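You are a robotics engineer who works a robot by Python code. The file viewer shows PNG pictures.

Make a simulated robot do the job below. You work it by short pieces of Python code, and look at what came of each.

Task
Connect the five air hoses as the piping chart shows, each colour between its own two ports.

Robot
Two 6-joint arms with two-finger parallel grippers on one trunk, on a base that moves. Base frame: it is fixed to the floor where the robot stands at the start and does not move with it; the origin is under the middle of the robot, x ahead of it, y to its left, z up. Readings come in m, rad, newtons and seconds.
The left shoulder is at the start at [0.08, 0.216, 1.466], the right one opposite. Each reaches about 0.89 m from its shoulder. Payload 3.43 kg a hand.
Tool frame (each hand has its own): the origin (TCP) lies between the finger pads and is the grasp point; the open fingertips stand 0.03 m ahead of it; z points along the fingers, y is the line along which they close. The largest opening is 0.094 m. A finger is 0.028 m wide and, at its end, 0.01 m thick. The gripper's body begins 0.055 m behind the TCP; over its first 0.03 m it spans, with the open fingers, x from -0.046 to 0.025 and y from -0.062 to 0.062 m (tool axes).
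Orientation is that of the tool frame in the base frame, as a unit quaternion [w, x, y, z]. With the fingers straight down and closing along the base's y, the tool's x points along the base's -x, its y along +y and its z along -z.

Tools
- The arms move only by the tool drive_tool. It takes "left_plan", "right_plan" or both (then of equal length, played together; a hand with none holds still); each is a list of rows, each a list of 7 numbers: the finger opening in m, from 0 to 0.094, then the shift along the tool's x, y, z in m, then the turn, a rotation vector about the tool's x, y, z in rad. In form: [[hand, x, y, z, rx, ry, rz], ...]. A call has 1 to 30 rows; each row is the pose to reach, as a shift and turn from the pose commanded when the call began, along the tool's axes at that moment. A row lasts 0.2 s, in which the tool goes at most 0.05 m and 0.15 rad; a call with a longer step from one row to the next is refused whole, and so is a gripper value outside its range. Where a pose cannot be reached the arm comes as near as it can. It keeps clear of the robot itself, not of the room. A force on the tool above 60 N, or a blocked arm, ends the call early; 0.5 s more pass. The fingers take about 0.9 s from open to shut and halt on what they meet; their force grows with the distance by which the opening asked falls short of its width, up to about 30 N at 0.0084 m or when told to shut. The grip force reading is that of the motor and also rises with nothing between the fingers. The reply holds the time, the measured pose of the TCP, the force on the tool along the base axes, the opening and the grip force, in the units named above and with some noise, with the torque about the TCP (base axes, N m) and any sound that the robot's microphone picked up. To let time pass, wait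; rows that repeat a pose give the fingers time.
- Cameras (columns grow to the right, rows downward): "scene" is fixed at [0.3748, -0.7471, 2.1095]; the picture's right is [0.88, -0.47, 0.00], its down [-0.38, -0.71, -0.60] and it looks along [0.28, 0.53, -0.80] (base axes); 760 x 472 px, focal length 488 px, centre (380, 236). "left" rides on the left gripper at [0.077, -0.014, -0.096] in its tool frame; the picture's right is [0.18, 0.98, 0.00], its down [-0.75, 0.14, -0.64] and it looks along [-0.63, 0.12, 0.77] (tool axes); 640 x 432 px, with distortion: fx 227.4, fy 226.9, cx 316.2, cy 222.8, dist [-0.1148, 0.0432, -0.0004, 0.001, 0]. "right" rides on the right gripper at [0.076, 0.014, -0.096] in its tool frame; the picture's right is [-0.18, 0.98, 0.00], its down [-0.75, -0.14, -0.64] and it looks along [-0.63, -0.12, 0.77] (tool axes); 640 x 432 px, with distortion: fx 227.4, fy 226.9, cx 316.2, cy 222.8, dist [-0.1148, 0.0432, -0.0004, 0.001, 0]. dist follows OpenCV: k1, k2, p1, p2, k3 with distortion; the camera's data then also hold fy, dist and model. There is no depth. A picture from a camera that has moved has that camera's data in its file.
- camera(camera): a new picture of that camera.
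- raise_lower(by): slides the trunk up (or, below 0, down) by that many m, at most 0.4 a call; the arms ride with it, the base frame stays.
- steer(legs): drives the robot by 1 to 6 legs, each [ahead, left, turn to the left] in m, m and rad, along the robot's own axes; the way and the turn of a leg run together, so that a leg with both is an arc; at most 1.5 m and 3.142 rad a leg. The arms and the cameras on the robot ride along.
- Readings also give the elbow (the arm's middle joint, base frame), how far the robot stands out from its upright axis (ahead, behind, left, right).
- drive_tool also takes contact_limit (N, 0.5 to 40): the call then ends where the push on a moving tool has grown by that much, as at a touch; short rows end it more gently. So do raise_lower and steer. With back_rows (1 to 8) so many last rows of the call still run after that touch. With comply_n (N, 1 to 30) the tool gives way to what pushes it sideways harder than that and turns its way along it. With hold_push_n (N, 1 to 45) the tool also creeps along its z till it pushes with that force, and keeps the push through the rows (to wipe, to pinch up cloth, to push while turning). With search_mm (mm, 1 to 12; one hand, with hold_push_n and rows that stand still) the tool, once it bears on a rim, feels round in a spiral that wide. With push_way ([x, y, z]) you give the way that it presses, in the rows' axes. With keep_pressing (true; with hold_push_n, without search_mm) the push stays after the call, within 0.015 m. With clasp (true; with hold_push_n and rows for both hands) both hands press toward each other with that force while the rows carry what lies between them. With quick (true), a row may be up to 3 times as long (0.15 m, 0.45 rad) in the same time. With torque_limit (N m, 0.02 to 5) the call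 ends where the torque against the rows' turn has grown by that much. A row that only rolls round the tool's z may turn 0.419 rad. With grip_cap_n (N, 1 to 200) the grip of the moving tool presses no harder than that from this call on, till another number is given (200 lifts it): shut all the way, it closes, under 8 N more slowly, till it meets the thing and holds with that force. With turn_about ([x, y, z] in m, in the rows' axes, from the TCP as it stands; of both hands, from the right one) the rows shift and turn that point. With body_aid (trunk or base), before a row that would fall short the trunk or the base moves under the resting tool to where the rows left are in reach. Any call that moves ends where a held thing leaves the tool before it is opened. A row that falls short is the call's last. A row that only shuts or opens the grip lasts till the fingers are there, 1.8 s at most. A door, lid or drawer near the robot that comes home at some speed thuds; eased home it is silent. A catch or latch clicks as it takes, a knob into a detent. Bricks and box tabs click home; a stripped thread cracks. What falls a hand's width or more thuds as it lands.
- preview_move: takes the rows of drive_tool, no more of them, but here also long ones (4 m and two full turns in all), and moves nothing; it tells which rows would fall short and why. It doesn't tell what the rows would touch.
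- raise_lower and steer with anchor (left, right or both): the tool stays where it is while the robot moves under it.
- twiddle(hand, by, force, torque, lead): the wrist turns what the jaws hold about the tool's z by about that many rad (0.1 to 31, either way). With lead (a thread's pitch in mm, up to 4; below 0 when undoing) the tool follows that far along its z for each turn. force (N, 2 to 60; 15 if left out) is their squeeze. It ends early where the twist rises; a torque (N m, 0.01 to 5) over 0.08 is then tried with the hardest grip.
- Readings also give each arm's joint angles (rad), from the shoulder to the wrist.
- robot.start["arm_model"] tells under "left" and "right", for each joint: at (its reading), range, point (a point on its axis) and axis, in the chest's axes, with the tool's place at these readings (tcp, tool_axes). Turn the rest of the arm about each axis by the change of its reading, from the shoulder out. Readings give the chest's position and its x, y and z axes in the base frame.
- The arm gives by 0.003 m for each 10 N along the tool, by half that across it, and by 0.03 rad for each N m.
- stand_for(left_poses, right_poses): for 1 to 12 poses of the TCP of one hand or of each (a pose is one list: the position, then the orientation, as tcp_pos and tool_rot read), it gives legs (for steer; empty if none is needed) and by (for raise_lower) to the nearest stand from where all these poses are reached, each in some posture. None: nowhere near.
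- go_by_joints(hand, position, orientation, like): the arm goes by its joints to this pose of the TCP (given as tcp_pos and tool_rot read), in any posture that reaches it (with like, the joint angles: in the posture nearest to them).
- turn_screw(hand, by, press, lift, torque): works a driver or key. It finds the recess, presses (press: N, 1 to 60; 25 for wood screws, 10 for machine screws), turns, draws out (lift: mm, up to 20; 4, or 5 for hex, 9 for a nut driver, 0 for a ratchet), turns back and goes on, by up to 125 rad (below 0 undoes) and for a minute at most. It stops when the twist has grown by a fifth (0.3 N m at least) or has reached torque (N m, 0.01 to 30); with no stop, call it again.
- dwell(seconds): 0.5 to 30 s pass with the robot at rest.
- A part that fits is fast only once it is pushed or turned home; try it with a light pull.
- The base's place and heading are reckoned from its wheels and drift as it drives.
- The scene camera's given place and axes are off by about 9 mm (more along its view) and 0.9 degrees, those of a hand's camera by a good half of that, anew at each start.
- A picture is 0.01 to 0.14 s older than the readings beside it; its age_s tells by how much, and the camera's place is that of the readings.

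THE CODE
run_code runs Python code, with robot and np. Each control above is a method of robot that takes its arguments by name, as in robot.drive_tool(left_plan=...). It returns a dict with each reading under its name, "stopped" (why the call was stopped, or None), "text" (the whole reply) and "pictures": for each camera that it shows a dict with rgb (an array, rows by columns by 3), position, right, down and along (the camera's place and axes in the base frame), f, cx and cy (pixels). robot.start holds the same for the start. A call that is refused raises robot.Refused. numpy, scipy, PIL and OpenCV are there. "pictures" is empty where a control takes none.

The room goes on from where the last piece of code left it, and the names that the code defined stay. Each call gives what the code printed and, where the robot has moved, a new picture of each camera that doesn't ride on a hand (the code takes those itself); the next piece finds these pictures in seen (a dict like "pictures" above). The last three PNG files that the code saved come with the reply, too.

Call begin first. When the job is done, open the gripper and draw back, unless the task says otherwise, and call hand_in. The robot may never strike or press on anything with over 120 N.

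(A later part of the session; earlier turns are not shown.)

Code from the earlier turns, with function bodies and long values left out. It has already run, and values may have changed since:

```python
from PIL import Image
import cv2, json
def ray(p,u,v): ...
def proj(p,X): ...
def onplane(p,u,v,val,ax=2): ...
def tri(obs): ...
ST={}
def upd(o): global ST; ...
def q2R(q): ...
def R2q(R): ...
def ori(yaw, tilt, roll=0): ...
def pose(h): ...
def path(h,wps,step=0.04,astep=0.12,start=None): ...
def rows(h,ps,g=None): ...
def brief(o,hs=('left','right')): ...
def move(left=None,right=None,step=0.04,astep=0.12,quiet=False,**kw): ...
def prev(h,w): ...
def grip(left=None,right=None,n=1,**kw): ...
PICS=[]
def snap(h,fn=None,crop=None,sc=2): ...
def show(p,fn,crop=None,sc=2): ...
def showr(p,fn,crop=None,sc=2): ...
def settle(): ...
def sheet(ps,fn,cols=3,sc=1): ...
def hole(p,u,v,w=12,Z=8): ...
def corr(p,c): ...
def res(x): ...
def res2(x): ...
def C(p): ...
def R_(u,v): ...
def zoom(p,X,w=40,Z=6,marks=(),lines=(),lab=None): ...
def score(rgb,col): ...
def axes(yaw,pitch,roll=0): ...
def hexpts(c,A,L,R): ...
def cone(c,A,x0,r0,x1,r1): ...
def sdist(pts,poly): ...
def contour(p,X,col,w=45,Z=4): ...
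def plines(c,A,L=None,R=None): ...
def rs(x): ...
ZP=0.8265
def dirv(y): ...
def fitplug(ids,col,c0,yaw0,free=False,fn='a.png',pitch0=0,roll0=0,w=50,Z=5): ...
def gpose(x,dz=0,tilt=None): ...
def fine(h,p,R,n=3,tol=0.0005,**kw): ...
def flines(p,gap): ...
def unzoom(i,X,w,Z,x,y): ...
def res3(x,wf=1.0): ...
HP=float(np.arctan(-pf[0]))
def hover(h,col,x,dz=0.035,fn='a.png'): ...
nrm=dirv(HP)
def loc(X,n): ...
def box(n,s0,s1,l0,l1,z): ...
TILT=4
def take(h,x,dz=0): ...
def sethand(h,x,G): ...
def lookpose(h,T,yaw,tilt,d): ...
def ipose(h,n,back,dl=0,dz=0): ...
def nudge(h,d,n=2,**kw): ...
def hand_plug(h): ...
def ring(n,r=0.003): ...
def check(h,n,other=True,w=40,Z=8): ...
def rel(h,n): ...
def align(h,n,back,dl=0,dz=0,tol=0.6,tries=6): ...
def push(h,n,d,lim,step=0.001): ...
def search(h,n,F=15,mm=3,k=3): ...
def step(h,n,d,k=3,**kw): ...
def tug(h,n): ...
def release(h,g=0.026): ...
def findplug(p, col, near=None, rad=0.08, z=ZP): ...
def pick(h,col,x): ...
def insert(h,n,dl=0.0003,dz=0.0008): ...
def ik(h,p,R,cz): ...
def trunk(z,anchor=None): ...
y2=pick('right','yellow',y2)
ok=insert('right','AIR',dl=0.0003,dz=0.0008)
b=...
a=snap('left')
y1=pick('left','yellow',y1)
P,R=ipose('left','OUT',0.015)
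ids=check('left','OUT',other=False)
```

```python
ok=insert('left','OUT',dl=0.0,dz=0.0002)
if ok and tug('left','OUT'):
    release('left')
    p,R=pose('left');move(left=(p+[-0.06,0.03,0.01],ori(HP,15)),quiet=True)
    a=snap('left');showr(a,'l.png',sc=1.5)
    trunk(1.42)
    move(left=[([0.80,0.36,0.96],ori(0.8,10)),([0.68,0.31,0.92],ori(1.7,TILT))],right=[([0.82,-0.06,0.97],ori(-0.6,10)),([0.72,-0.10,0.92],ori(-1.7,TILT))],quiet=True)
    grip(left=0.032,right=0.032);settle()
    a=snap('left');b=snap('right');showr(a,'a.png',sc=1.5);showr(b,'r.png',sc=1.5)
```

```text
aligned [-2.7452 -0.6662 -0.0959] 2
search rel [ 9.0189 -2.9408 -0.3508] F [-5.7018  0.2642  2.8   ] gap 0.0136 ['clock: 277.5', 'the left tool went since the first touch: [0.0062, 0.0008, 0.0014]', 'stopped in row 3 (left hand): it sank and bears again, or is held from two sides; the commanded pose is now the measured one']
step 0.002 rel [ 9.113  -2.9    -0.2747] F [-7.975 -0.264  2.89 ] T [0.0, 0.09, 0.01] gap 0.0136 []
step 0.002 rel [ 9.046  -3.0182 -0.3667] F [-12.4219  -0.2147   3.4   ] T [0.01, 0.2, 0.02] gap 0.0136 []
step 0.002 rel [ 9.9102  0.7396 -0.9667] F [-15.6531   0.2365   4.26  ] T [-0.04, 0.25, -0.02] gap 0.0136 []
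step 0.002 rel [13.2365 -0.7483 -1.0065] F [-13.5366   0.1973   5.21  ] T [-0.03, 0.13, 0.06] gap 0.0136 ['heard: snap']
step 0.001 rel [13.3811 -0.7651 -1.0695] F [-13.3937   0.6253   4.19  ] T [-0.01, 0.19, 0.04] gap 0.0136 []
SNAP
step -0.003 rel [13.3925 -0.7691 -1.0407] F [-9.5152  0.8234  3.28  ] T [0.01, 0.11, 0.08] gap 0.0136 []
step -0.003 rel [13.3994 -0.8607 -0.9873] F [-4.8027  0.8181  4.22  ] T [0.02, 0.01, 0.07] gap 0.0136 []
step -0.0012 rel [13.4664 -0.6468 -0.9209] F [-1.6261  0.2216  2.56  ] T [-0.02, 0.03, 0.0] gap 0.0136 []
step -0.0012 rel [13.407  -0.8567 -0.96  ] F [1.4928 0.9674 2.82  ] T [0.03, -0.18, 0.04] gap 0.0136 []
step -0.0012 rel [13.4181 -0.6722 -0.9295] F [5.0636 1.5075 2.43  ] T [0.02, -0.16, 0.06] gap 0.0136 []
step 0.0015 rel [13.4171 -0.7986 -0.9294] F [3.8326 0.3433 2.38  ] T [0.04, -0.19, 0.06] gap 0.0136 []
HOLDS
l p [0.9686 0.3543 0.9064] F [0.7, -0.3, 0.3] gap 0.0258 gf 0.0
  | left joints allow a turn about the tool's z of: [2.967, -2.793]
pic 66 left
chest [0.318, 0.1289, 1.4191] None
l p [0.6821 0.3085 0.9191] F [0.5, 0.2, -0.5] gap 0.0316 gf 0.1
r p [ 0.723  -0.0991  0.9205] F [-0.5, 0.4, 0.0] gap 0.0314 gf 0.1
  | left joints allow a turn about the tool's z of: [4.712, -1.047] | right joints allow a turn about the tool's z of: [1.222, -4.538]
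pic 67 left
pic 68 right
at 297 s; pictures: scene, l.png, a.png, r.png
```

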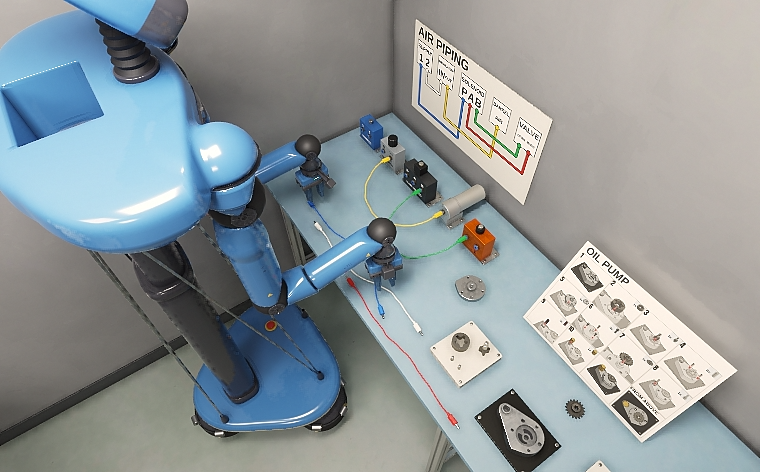

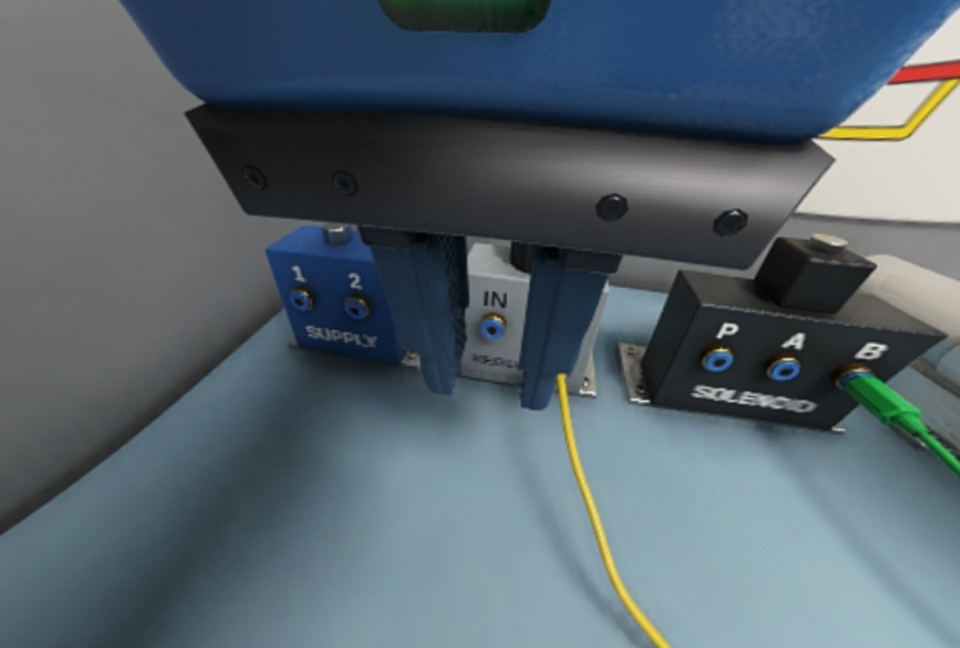

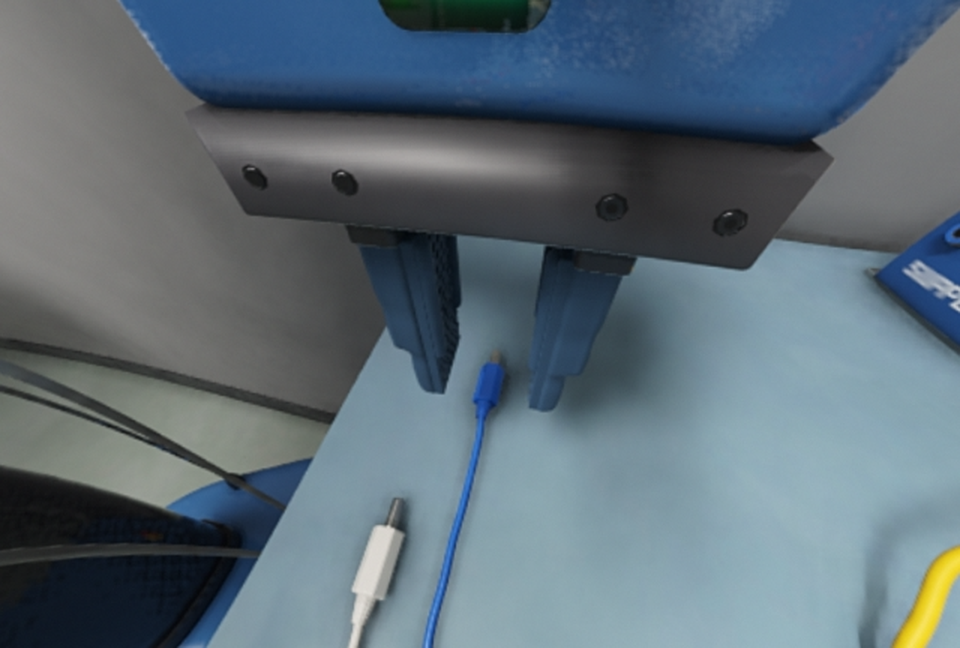

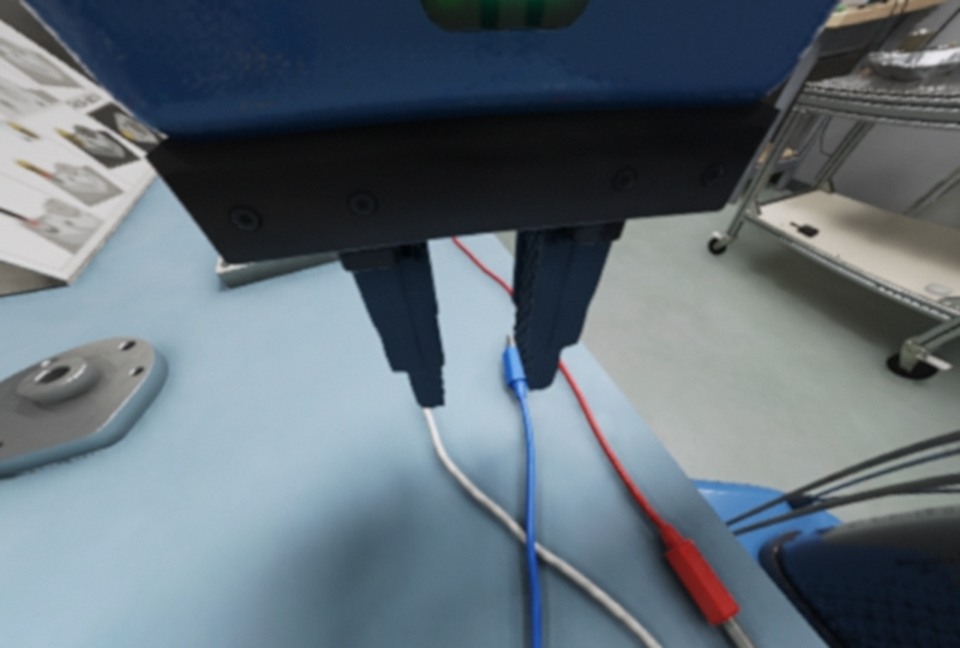

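```python
for i,uv in [(2,(0,342)),(2,(100,285)),(2,(200,228)),(58,(0,288)),(58,(165,154)),(67,(510,160)),(67,(630,168))]:
    X=onplane(C(i),*R_(*uv),0.82);print(i,X,loc(X,'S1'))
b1=findplug(a,'blue',[0.68,0.345],rad=0.05);b1=fitplug([a['id']],'blue',b1[:3],b1[3])
```

```text
2 [0.8452 0.6069 0.82  ] [-0.1172  0.0791  0.82  ]
2 [0.8934 0.613  0.82  ] [-0.0686  0.0804  0.82  ]
2 [1.0194 0.6168 0.82  ] [0.0571 0.0718 0.82  ]
58 [0.5819 0.3727 0.82  ] [-0.4023 -0.128   0.82  ]
58 [0.563  0.5751 0.82  ] [-0.4012  0.0754  0.82  ]
67 [0.898  0.6083 0.82  ] [-0.0645  0.0753  0.82  ]
67 [1.0656 0.6421 0.82  ] [0.1056 0.0924 0.82  ]
[(array([0.6694, 0.3414, 0.8265, 1.6811]), 1779)]
plug blue [ 0.6697  0.3402  0.8265  1.6753  0.     -0.6681] inl 100 / 198
at 297 s; pictures: a.png
```

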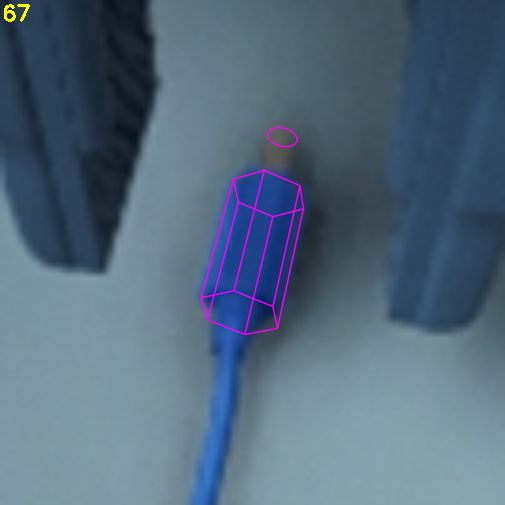

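```python
move(right=([0.76,-0.16,0.97],ori(-0.6,15)),quiet=True)
b1=pick('left','blue',b1)
P,R=ipose('left','S1',0.015)
move(left=[([0.69,0.42,0.905],ori(1.3,4)),([0.75,0.48,0.905],ori(0.6,4)),([0.83,0.505,0.905],R)],step=0.02,astep=0.1)
trunk(1.37,'both')
move(left=[(P-0.03*nrm,R)],step=0.015,contact_limit=8)
align('left','S1',0.012,tries=2)
ids=check('left','S1',other=False);showr(PICS[ids[0]],'l.png',sc=1.5);print(ST['left_joint angles'])
```

```text
pic 69 left
plug blue [ 0.6702  0.3397  0.8265  1.6819  0.     -0.1056] inl 143 / 211
fine left [0.6704 0.3332 0.8556] err [-0.4482 -0.4938  0.1   ] [-0.0004  0.0001  0.0065] F [-0.6, 1.1, -0.1]
touch [0.6729 0.3327 0.8506] want [0.6708 0.3337 0.8505] True
l p [0.6705 0.3343 0.851 ] F [0.4, -0.6, 1.2] gap 0.0135 gf 29.9
  | left joints allow a turn about the tool's z of: [4.712, -1.222]
held [0.6705 0.3343 0.851 ] [0.14, 0.56, 0.63] 0.0135
inhand [-0.0037  0.      0.0248] [-0.9978  0.      0.0665] 3.815079791097636
l p [0.6708 0.3337 0.8805] F [-0.2, -0.4, -0.3] gap 0.0135 gf 29.7
  | left joints allow a turn about the tool's z of: [4.712, -1.222]
l p [0.8294 0.5045 0.9079] F [-0.1, 0.0, 0.8] gap 0.0135 gf 29.8
  | left joints allow a turn about the tool's z of: [2.618, -3.142]
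  off left 0.003 0.005
chest [0.3171, 0.1299, 1.3731] None
l p [0.8907 0.5321 0.9075] F [-0.3, -0.2, -1.1] gap 0.0135 gf 30.4
  | left joints allow a turn about the tool's z of: [2.618, -3.142]
aligned [-10.3506   0.9944  -1.2754] 1
tip-port (along,lat,z) mm [-10.3506   0.9944  -1.2754]
pic 70 left
[0.239, 0.644, 0.0, 1.054, 0.01, -1.635, -0.227]
at 319 s; pictures: scene, b.png, a.png, l.png
```

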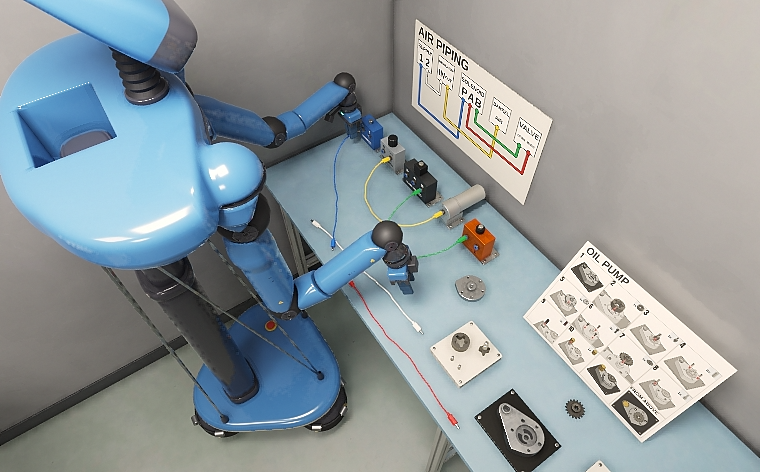

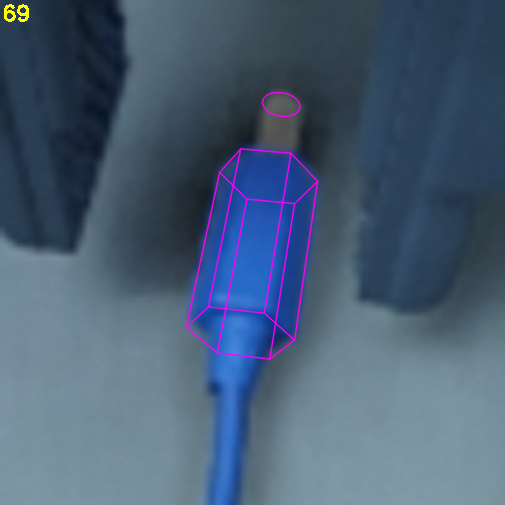

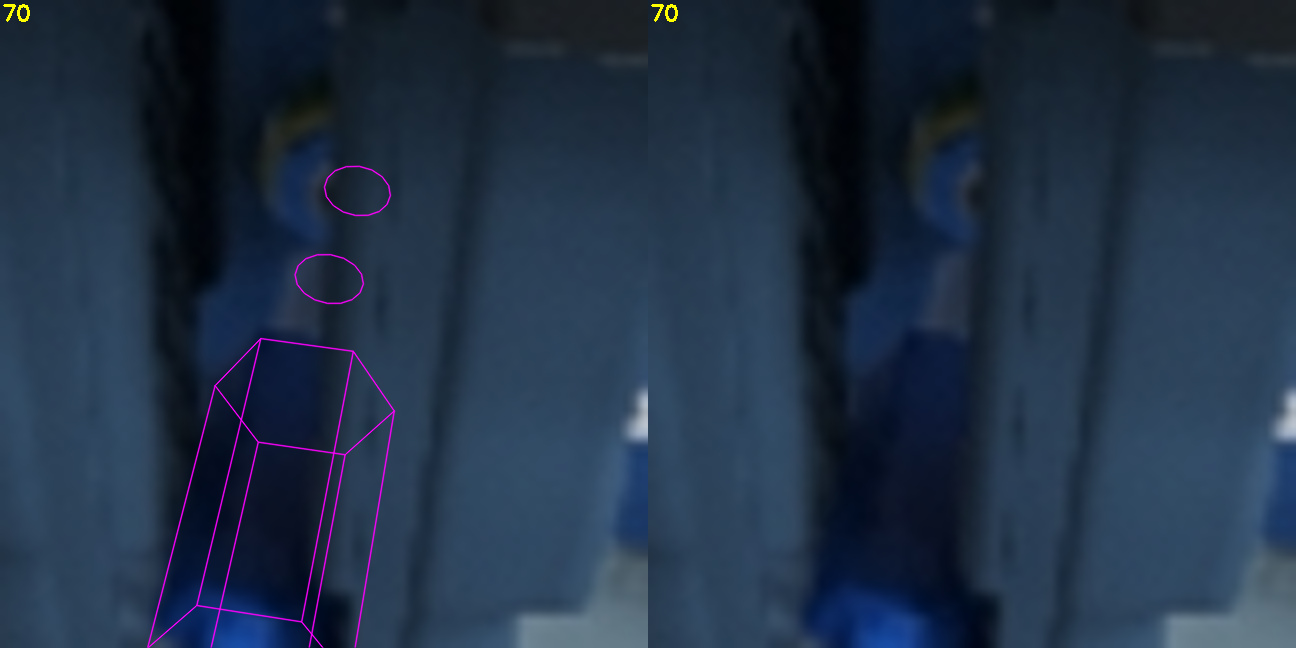

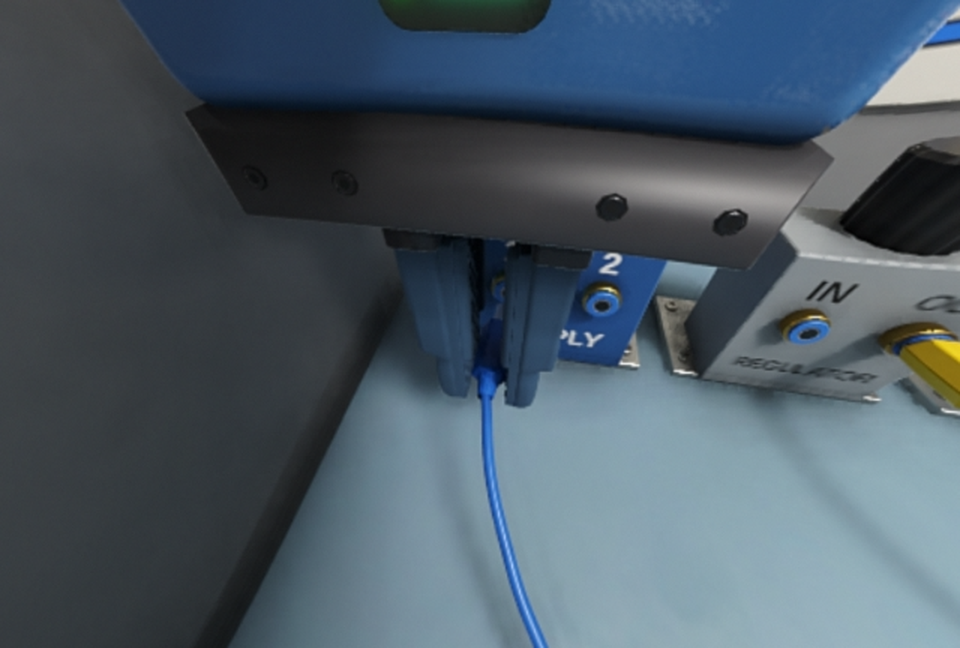

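```python
ok=insert('left','S1',dl=0.0,dz=0.0004)
if ok and tug('left','S1'):
    release('left')
    p,R=pose('left');move(left=(p+[-0.06,-0.03,0.01],ori(HP,15)),quiet=True)
    a=snap('left');showr(a,'l.png',sc=1.5)
    trunk(1.42)
    move(right=([0.78,-0.22,1.0],ori(0,20)),quiet=True)
    print(onplane(seen['scene'],333,243,ZP))
    move(left=[([0.82,0.38,0.98],ori(-0.6,10)),([0.71,0.20,0.93],ori(-1.9,TILT))],quiet=True)
    grip(left=0.032);settle()
    a=snap('left');showr(a,'a.png',sc=1.5);print(ST['left_joint angles'])
```

```text
aligned [-3.9153  0.466  -0.1267] 3
search rel [ 4.7097 -0.3867  1.4255] F [-5.4427 -0.1635  1.7   ] gap 0.0135 ['clock: 325.5', 'the left tool went since the first touch: [0.0064, 0.001, 0.0016]', 'stopped in row 3 (left hand): it sank and bears again, or is held from two sides; the commanded pose is now the measured one']
step 0.002 rel [ 4.7663 -0.2948  1.4639] F [-8.2456 -0.3577  3.13  ] T [-0.02, 0.08, -0.03] gap 0.0135 []
step 0.002 rel [ 4.8602 -0.2489  1.4405] F [-13.269   -1.0552   5.14  ] T [-0.05, 0.15, 0.01] gap 0.0135 []
step 0.002 rel [ 6.4522 -0.8182  0.9569] F [-16.0817  -0.133    4.36  ] T [-0.02, 0.27, 0.0] gap 0.0135 []
step 0.002 rel [10.5261 -0.756   0.6175] F [-17.562   -0.4685   4.05  ] T [0.0, 0.19, -0.02] gap 0.0135 ['heard: snap']
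step 0.001 rel [10.9532 -0.5581  0.418 ] F [-14.857    0.1575   4.17  ] T [-0.01, 0.19, -0.02] gap 0.0135 []
SNAP
step -0.003 rel [11.0497 -0.662   0.4405] F [-11.2839   0.215    3.26  ] T [0.02, 0.13, 0.04] gap 0.0135 []
step -0.003 rel [11.1634 -0.6693  0.3892] F [-4.0633  0.7749  1.59  ] T [0.02, -0.02, 0.01] gap 0.0135 []
step -0.0012 rel [11.1143 -0.7031  0.4771] F [0.1531 1.4419 2.17  ] T [0.05, -0.11, 0.08] gap 0.0135 []
step -0.0012 rel [ 9.9209 -1.5896 -0.2229] F [1.2339 1.194  2.24  ] T [0.07, -0.15, 0.07] gap 0.0135 []
step -0.0012 rel [ 9.9288 -1.4699 -0.1968] F [4.4704 1.707  1.4   ] T [0.1, -0.23, 0.05] gap 0.0135 []
step 0.0015 rel [ 9.9334 -1.4755 -0.1012] F [2.3477 0.772  2.42  ] T [0.05, -0.2, 0.05] gap 0.0135 []
HOLDS
l p [0.9482 0.537  0.9062] F [0.4, 0.6, -0.1] gap 0.0256 gf 0.1
  | left joints allow a turn about the tool's z of: [2.793, -3.142]
pic 71 left
chest [0.3175, 0.1291, 1.4191] None
  off right 0.0033 0.007
[0.6756 0.1435 0.8265]
l p [0.7099 0.2017 0.9311] F [0.2, 0.2, 0.0] gap 0.0314 gf 0.0
  | left joints allow a turn about the tool's z of: [1.396, -4.363]
pic 72 left
[-0.471, 0.049, 0.0, 1.881, 0.075, -1.93, -1.489]
at 346 s; pictures: scene, l.png, a.png
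```

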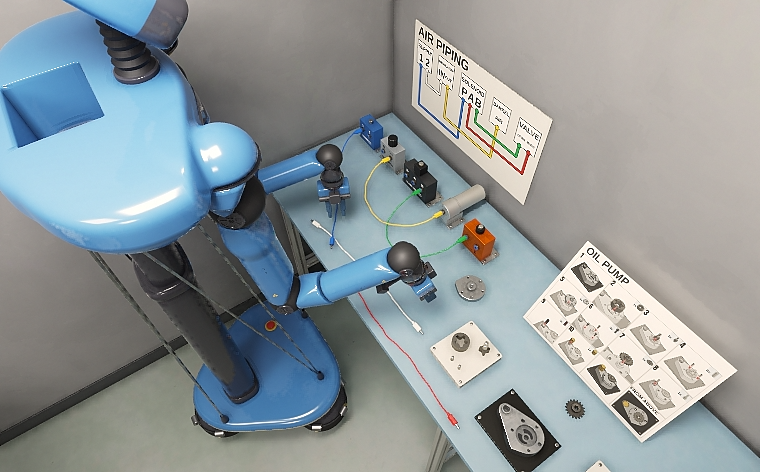

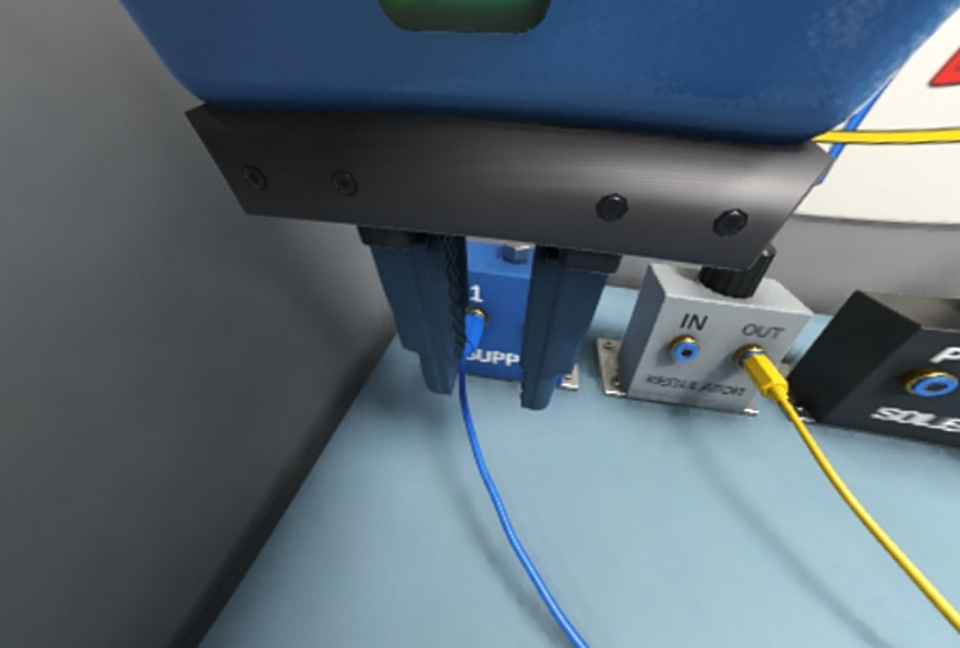

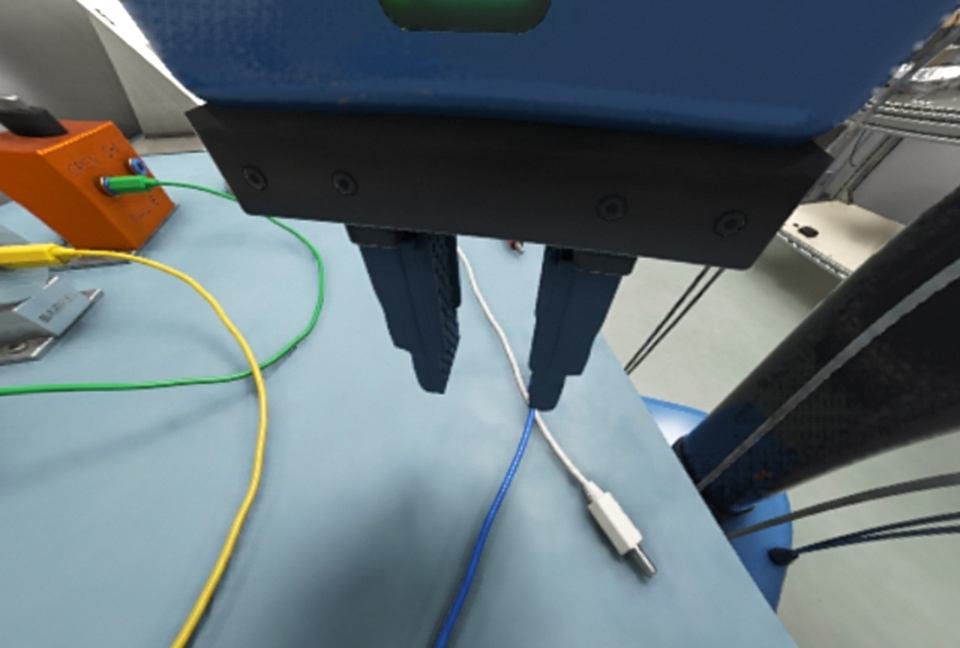

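```python
move(left=([0.668,0.16,0.895],ori(-2.1,TILT)),quiet=True);settle()
a=snap('left');showr(a,'l.png',sc=1.5);print(ST['left_joint angles'])
b2=findplug(a,'blue',[0.665,0.15],rad=0.05);b2=fitplug([a['id']],'blue',b2[:3],b2[3])
```

```text
pic 73 left
[-0.627, -0.014, 0.0, 1.836, 0.07, -1.822, -1.541]
[]
Traceback (most recent call last):
  File "code48", line 4, in <module>
    b2=findplug(a,'blue',[0.665,0.15],rad=0.05);b2=fitplug([a['id']],'blue',b2[:3],b2[3])
  File "code33", line 24, in findplug
    out.sort(key=lambda t:t[0]);print([(o[1],o[2]) for o in out]);return out[0][1]
                                                                         ~~~^^^
IndexError: list index out of range
at 347 s; pictures: scene, l.png
```

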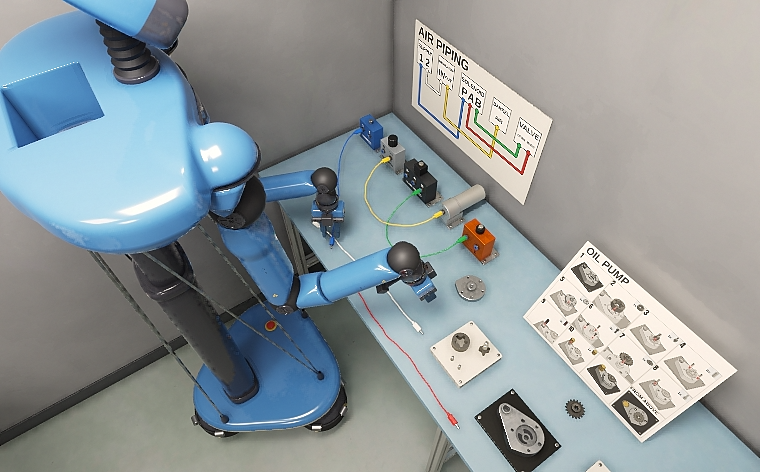

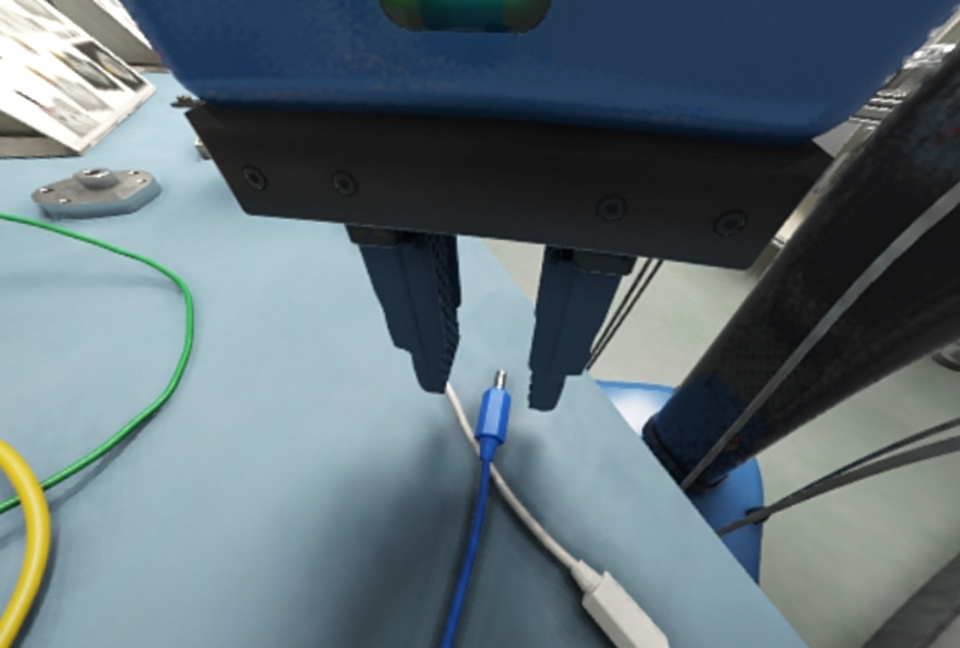

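```python
_score=score
def score(rgb,col):
    if col=='blue':
        r,g,b=[rgb[...,i].astype(np.float32) for i in range(3)]
        return np.minimum((b-g)/(r+g+b+30)*3/0.30,(b-g)/38)
    return _score(rgb,col)
b2=findplug(a,'blue',[0.665,0.15],rad=0.05);b2=fitplug([a['id']],'blue',b2[:3],b2[3])
def top(p,c,rad=0.06,z=0.823,res=0.0002,fn='b.png',lines=()):
    p=C(p);g=np.arange(-rad,rad,res)
    XX,YY=np.meshgrid(c[0]-g,c[1]-g,indexing='ij')
    W=np.stack([XX.ravel(),YY.ravel(),np.full(XX.size,z)],1)
    uv=proj(p,W).astype(np.float32)
    im=cv2.remap(p['rgb'],uv[:,0].reshape(XX.shape),uv[:,1].reshape(XX.shape),cv2.INTER_CUBIC)
    f=lambda X:(int((c[1]-X[1]+rad)/res),int((c[0]-X[0]+rad)/res))
    for a_,b_ in lines: cv2.line(im,f(a_),f(b_),(255,0,255),1)
    Image.fromarray(im).save(fn)
def foot(x,gap):
    p,R=gpose(x);ls=[]
    for s in (-1,1):
        q=[p+R@[i*0.014,s*(gap/2+j*0.01),0.03] for i,j in ((-1,0),(1,0),(1,1),(-1,1))]
        ls+=[(q[i],q[(i+1)%4]) for i in range(4)]
    return ls
top(a,b2,lines=foot(b2,0.024))
```

```text
[(array([0.6734, 0.1681, 0.8265, 1.8227]), 488)]
plug blue [0.6728 0.1681 0.8265 1.0505 0.     8.0936] inl 75 / 315
at 347 s; pictures: a.png, b.png
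```

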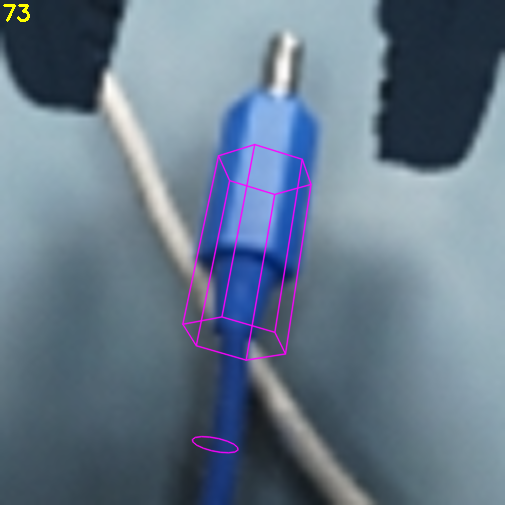

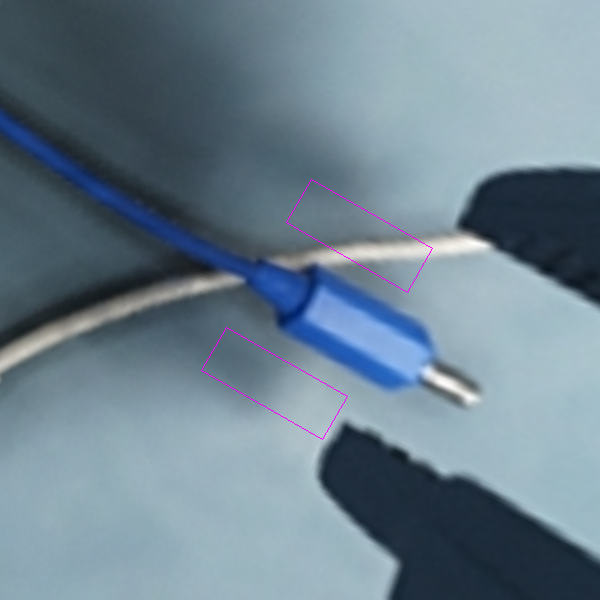

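```python
def score(rgb,col):
    if col=='blue':
        r,g,b=[rgb[...,i].astype(np.float32) for i in range(3)]
        return np.minimum((b-g)/(r+g+b+30)*3/0.21,(b-g)/36)
    return _score(rgb,col)
b2=fitplug([a['id']],'blue',[0.667,0.158,ZP],-2.09,fn=None)
b2=hover('left','blue',b2,dz=0.03,fn='b.png')
move(left=gpose(b2,0.012),step=0.01,quiet=True);fine('left',*gpose(b2,0.009),n=1)
move(left=gpose(b2,0.005),step=0.0015,quiet=True,contact_limit=3);print(pose('left')[0],gpose(b2,0.005)[0])
```

```text
plug blue [ 0.6681  0.1597  0.8265 -2.0854  0.      0.0309] inl 139 / 205
pic 74 left
plug blue [ 0.6677  0.1586  0.8265 -2.0871  0.     -0.0087] inl 139 / 207
fine left [0.6673 0.165  0.8595] err [-3.3914  1.1868  0.    ] [-0.0071  0.0025  0.001 ] F [0.0, 0.8, 0.3]
[0.6709 0.1633 0.8555] [0.6707 0.1638 0.8555]
at 351 s; pictures: scene, l.png, b.png
```

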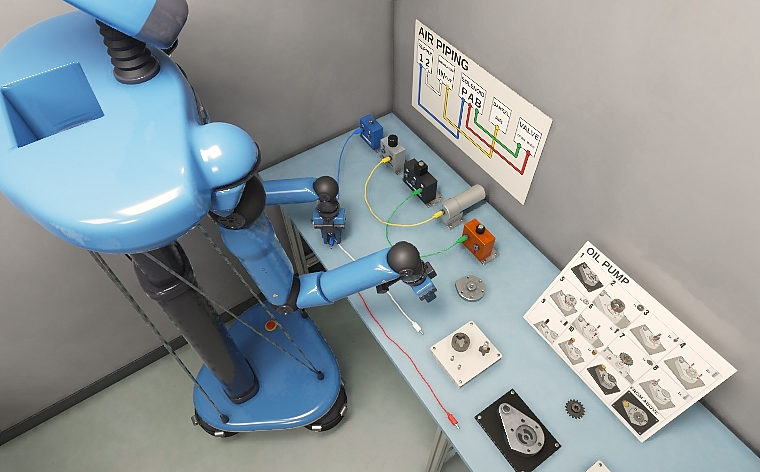

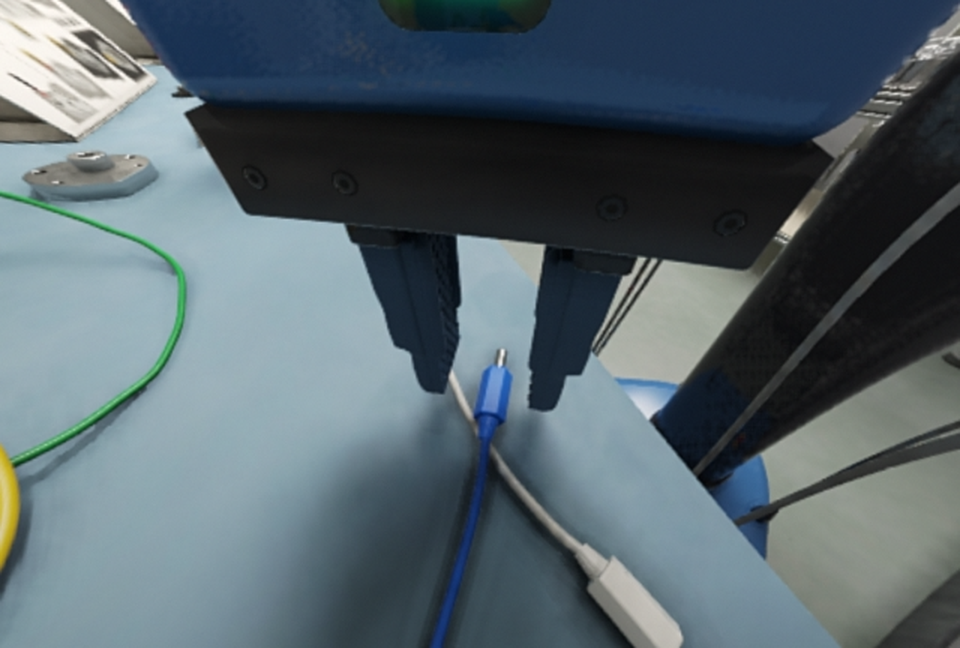

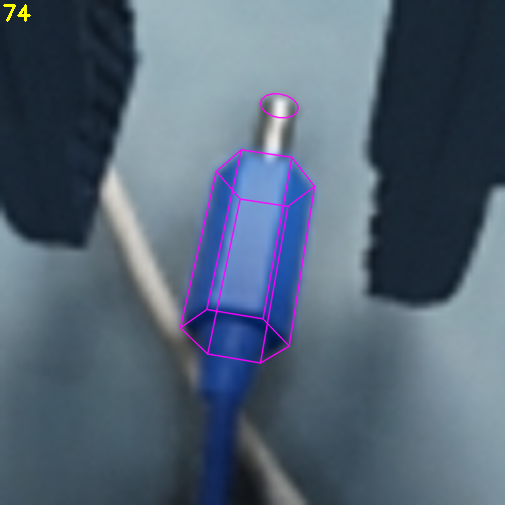

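```python
move(left=gpose(b2,0.004),step=0.001,quiet=True,contact_limit=3);print(pose('left')[0])
grip(left=0.0,grip_cap_n=8);o=settle();brief(o,['left'])
p,R=pose('left');move(left=(p+[0,0,0.02],None),step=0.006)
a=snap('left');showr(a,'l.png',crop=(170,50,470,300),sc=3)
```

```text
[0.6704 0.1636 0.8552]
l p [0.672  0.1644 0.8541] F [0.2, -0.3, 0.8] gap 0.014 gf 7.4
  | left joints allow a turn about the tool's z of: [1.396, -4.538]
l p [0.6721 0.1643 0.8541] F [0.6, 0.8, 0.6] gap 0.014 gf 7.9
l p [0.671  0.1646 0.8751] F [0.2, -0.4, -0.1] gap 0.014 gf 7.8
  | left joints allow a turn about the tool's z of: [1.396, -4.538]
pic 75 left
at 355 s; pictures: scene, l.png
```

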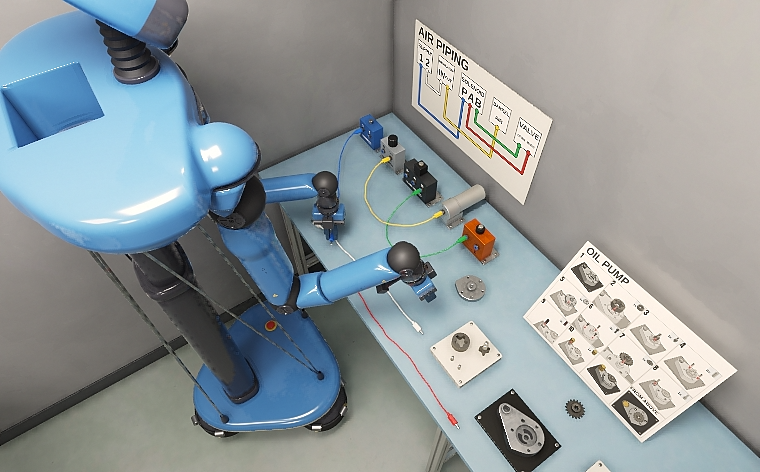

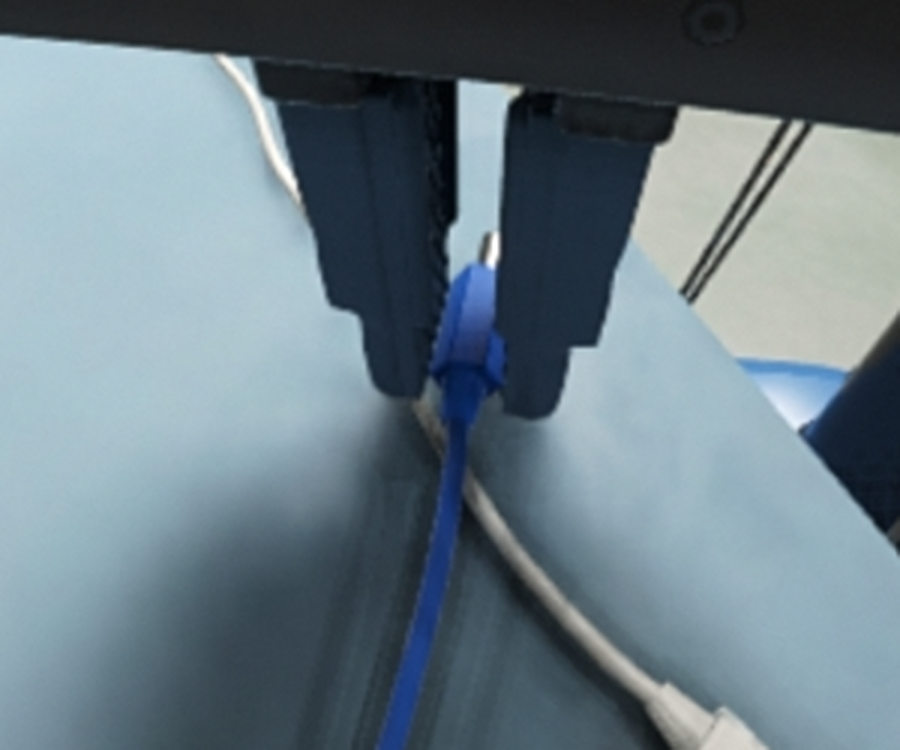

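```python
move(left=([0.738,0.145,0.875],ori(-1.75,TILT)),step=0.012,astep=0.06)
move(left=([0.738,0.145,0.862],None),step=0.006,quiet=True)
move(left=([0.738,0.145,0.851],None),step=0.0012,contact_limit=2.5)
grip(left=0.032,grip_cap_n=200)
move(left=([0.738,0.145,0.885],None),step=0.01,quiet=True);settle()
a=snap('left');showr(a,'l.png',sc=1.5)
b2=fitplug([a['id']],'blue',[0.737,0.139,ZP],-1.75)
```

```text
l p [0.7389 0.1457 0.8739] F [0.0, 0.4, 0.2] gap 0.014 gf 7.9
  | left joints allow a turn about the tool's z of: [1.745, -4.189]
l p [0.7381 0.1448 0.8543] F [-0.5, 0.4, 0.4] gap 0.014 gf 7.3
STOPPED stopped in row 9 (left hand): the force on the tool changed by as much as was asked; the commanded pose now lies on the row's line, as far along as the tool got
  | left joints allow a turn about the tool's z of: [1.745, -4.189] | stopped in row 9 (left hand): the force on the tool changed by as much as was asked; the commanded pose now lies on the row's line, as far along as the tool got
  off left 0.0033 0.0
l p [0.7387 0.1444 0.8541] F [0.5, 0.2, 0.1] gap 0.0321 gf 0.0
  | left joints allow a turn about the tool's z of: [1.745, -4.189]
pic 76 left
plug blue [ 0.7376  0.1397  0.8265 -1.7425  0.      0.051 ] inl 140 / 207
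at 362 s; pictures: scene, l.png, a.png
```

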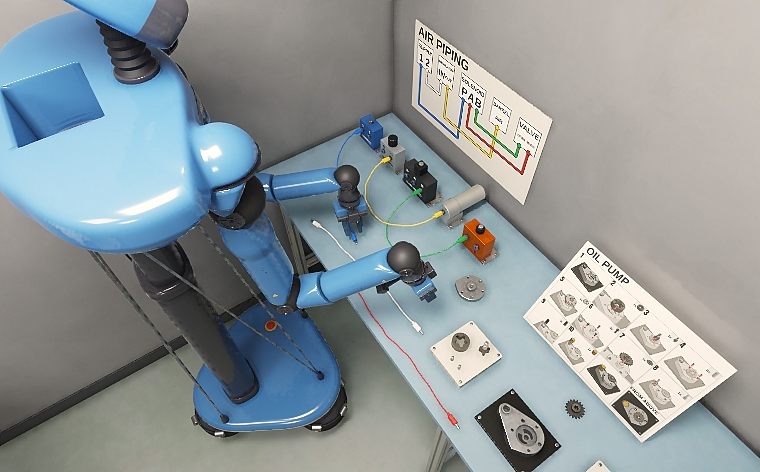

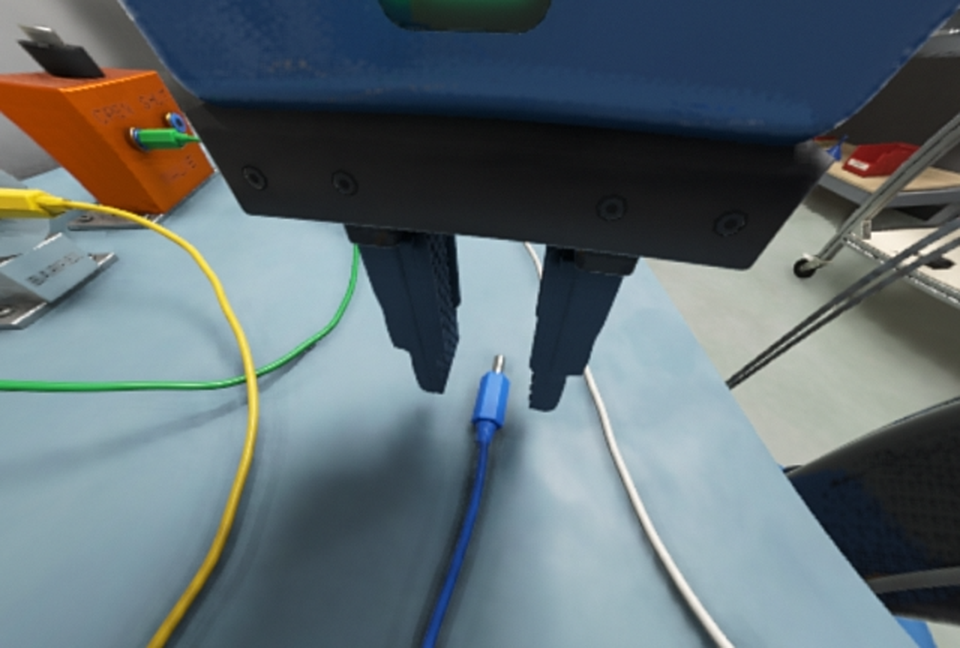

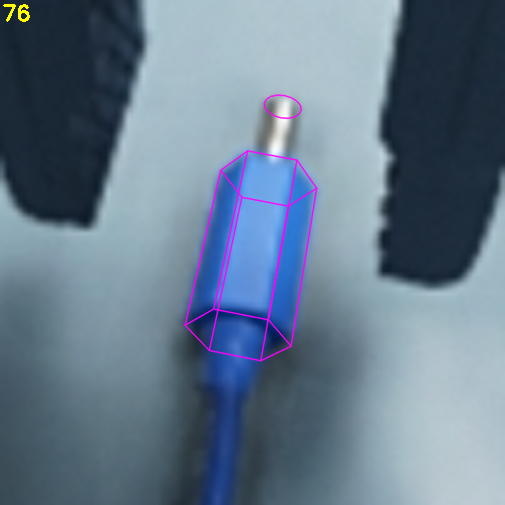

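```python
b2=pick('left','blue',b2)
P,R=ipose('left','P',0.015)
move(left=[([0.76,0.17,0.93],ori(-1.3,4)),([0.86,0.23,0.935],R)],step=0.02,astep=0.1)
trunk(1.36,'both')
move(left=[([0.92,0.245,0.92],R),(P-0.01*nrm,R)],step=0.015,contact_limit=8)
align('left','P',0.012,tries=2)
ids=check('left','P',other=False);showr(PICS[ids[0]],'l.png',sc=1.5);print(ST['left_joint angles'])
```

```text
off left 0.003 0.002
pic 77 left
plug blue [ 0.7389  0.1402  0.8265 -1.7428  0.      0.0325] inl 138 / 207
fine left [0.7401 0.1467 0.8556] err [0.187  0.5584 0.1   ] [ 0.0003  0.001  -0.0009] F [-0.2, -1.1, -0.2]
touch [0.7388 0.1471 0.8502] want [0.7399 0.1461 0.8505] True
l p [0.7387 0.1454 0.8523] F [-0.7, 0.0, 1.6] gap 0.0136 gf 29.9
  | left joints allow a turn about the tool's z of: [1.745, -4.189]
held [0.7387 0.1454 0.8523] [-0.11, 0.15, 1.2] 0.0136
inhand [-0.0033  0.      0.0261] [-0.9976  0.      0.0696] 3.9915293967679104
l p [0.7381 0.1466 0.8814] F [-0.4, -0.1, -0.9] gap 0.0136 gf 30.0
  | left joints allow a turn about the tool's z of: [1.745, -4.189]
l p [0.8616 0.2323 0.9355] F [-0.2, 0.1, 0.5] gap 0.0136 gf 29.9
  | left joints allow a turn about the tool's z of: [3.316, -2.618]
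chest [0.3184, 0.1299, 1.3614] None
l p [0.9404 0.2496 0.908 ] F [0.1, 0.6, -0.5] gap 0.0136 gf 30.0
  | left joints allow a turn about the tool's z of: [3.142, -2.618]
aligned [-13.4495   1.3162   0.0803] 1
tip-port (along,lat,z) mm [-13.4495   1.3162   0.0803]
pic 78 left
[-0.265, 0.658, 0.0, 1.079, -0.019, -1.669, 0.276]
at 382 s; pictures: scene, b.png, a.png, l.png
```

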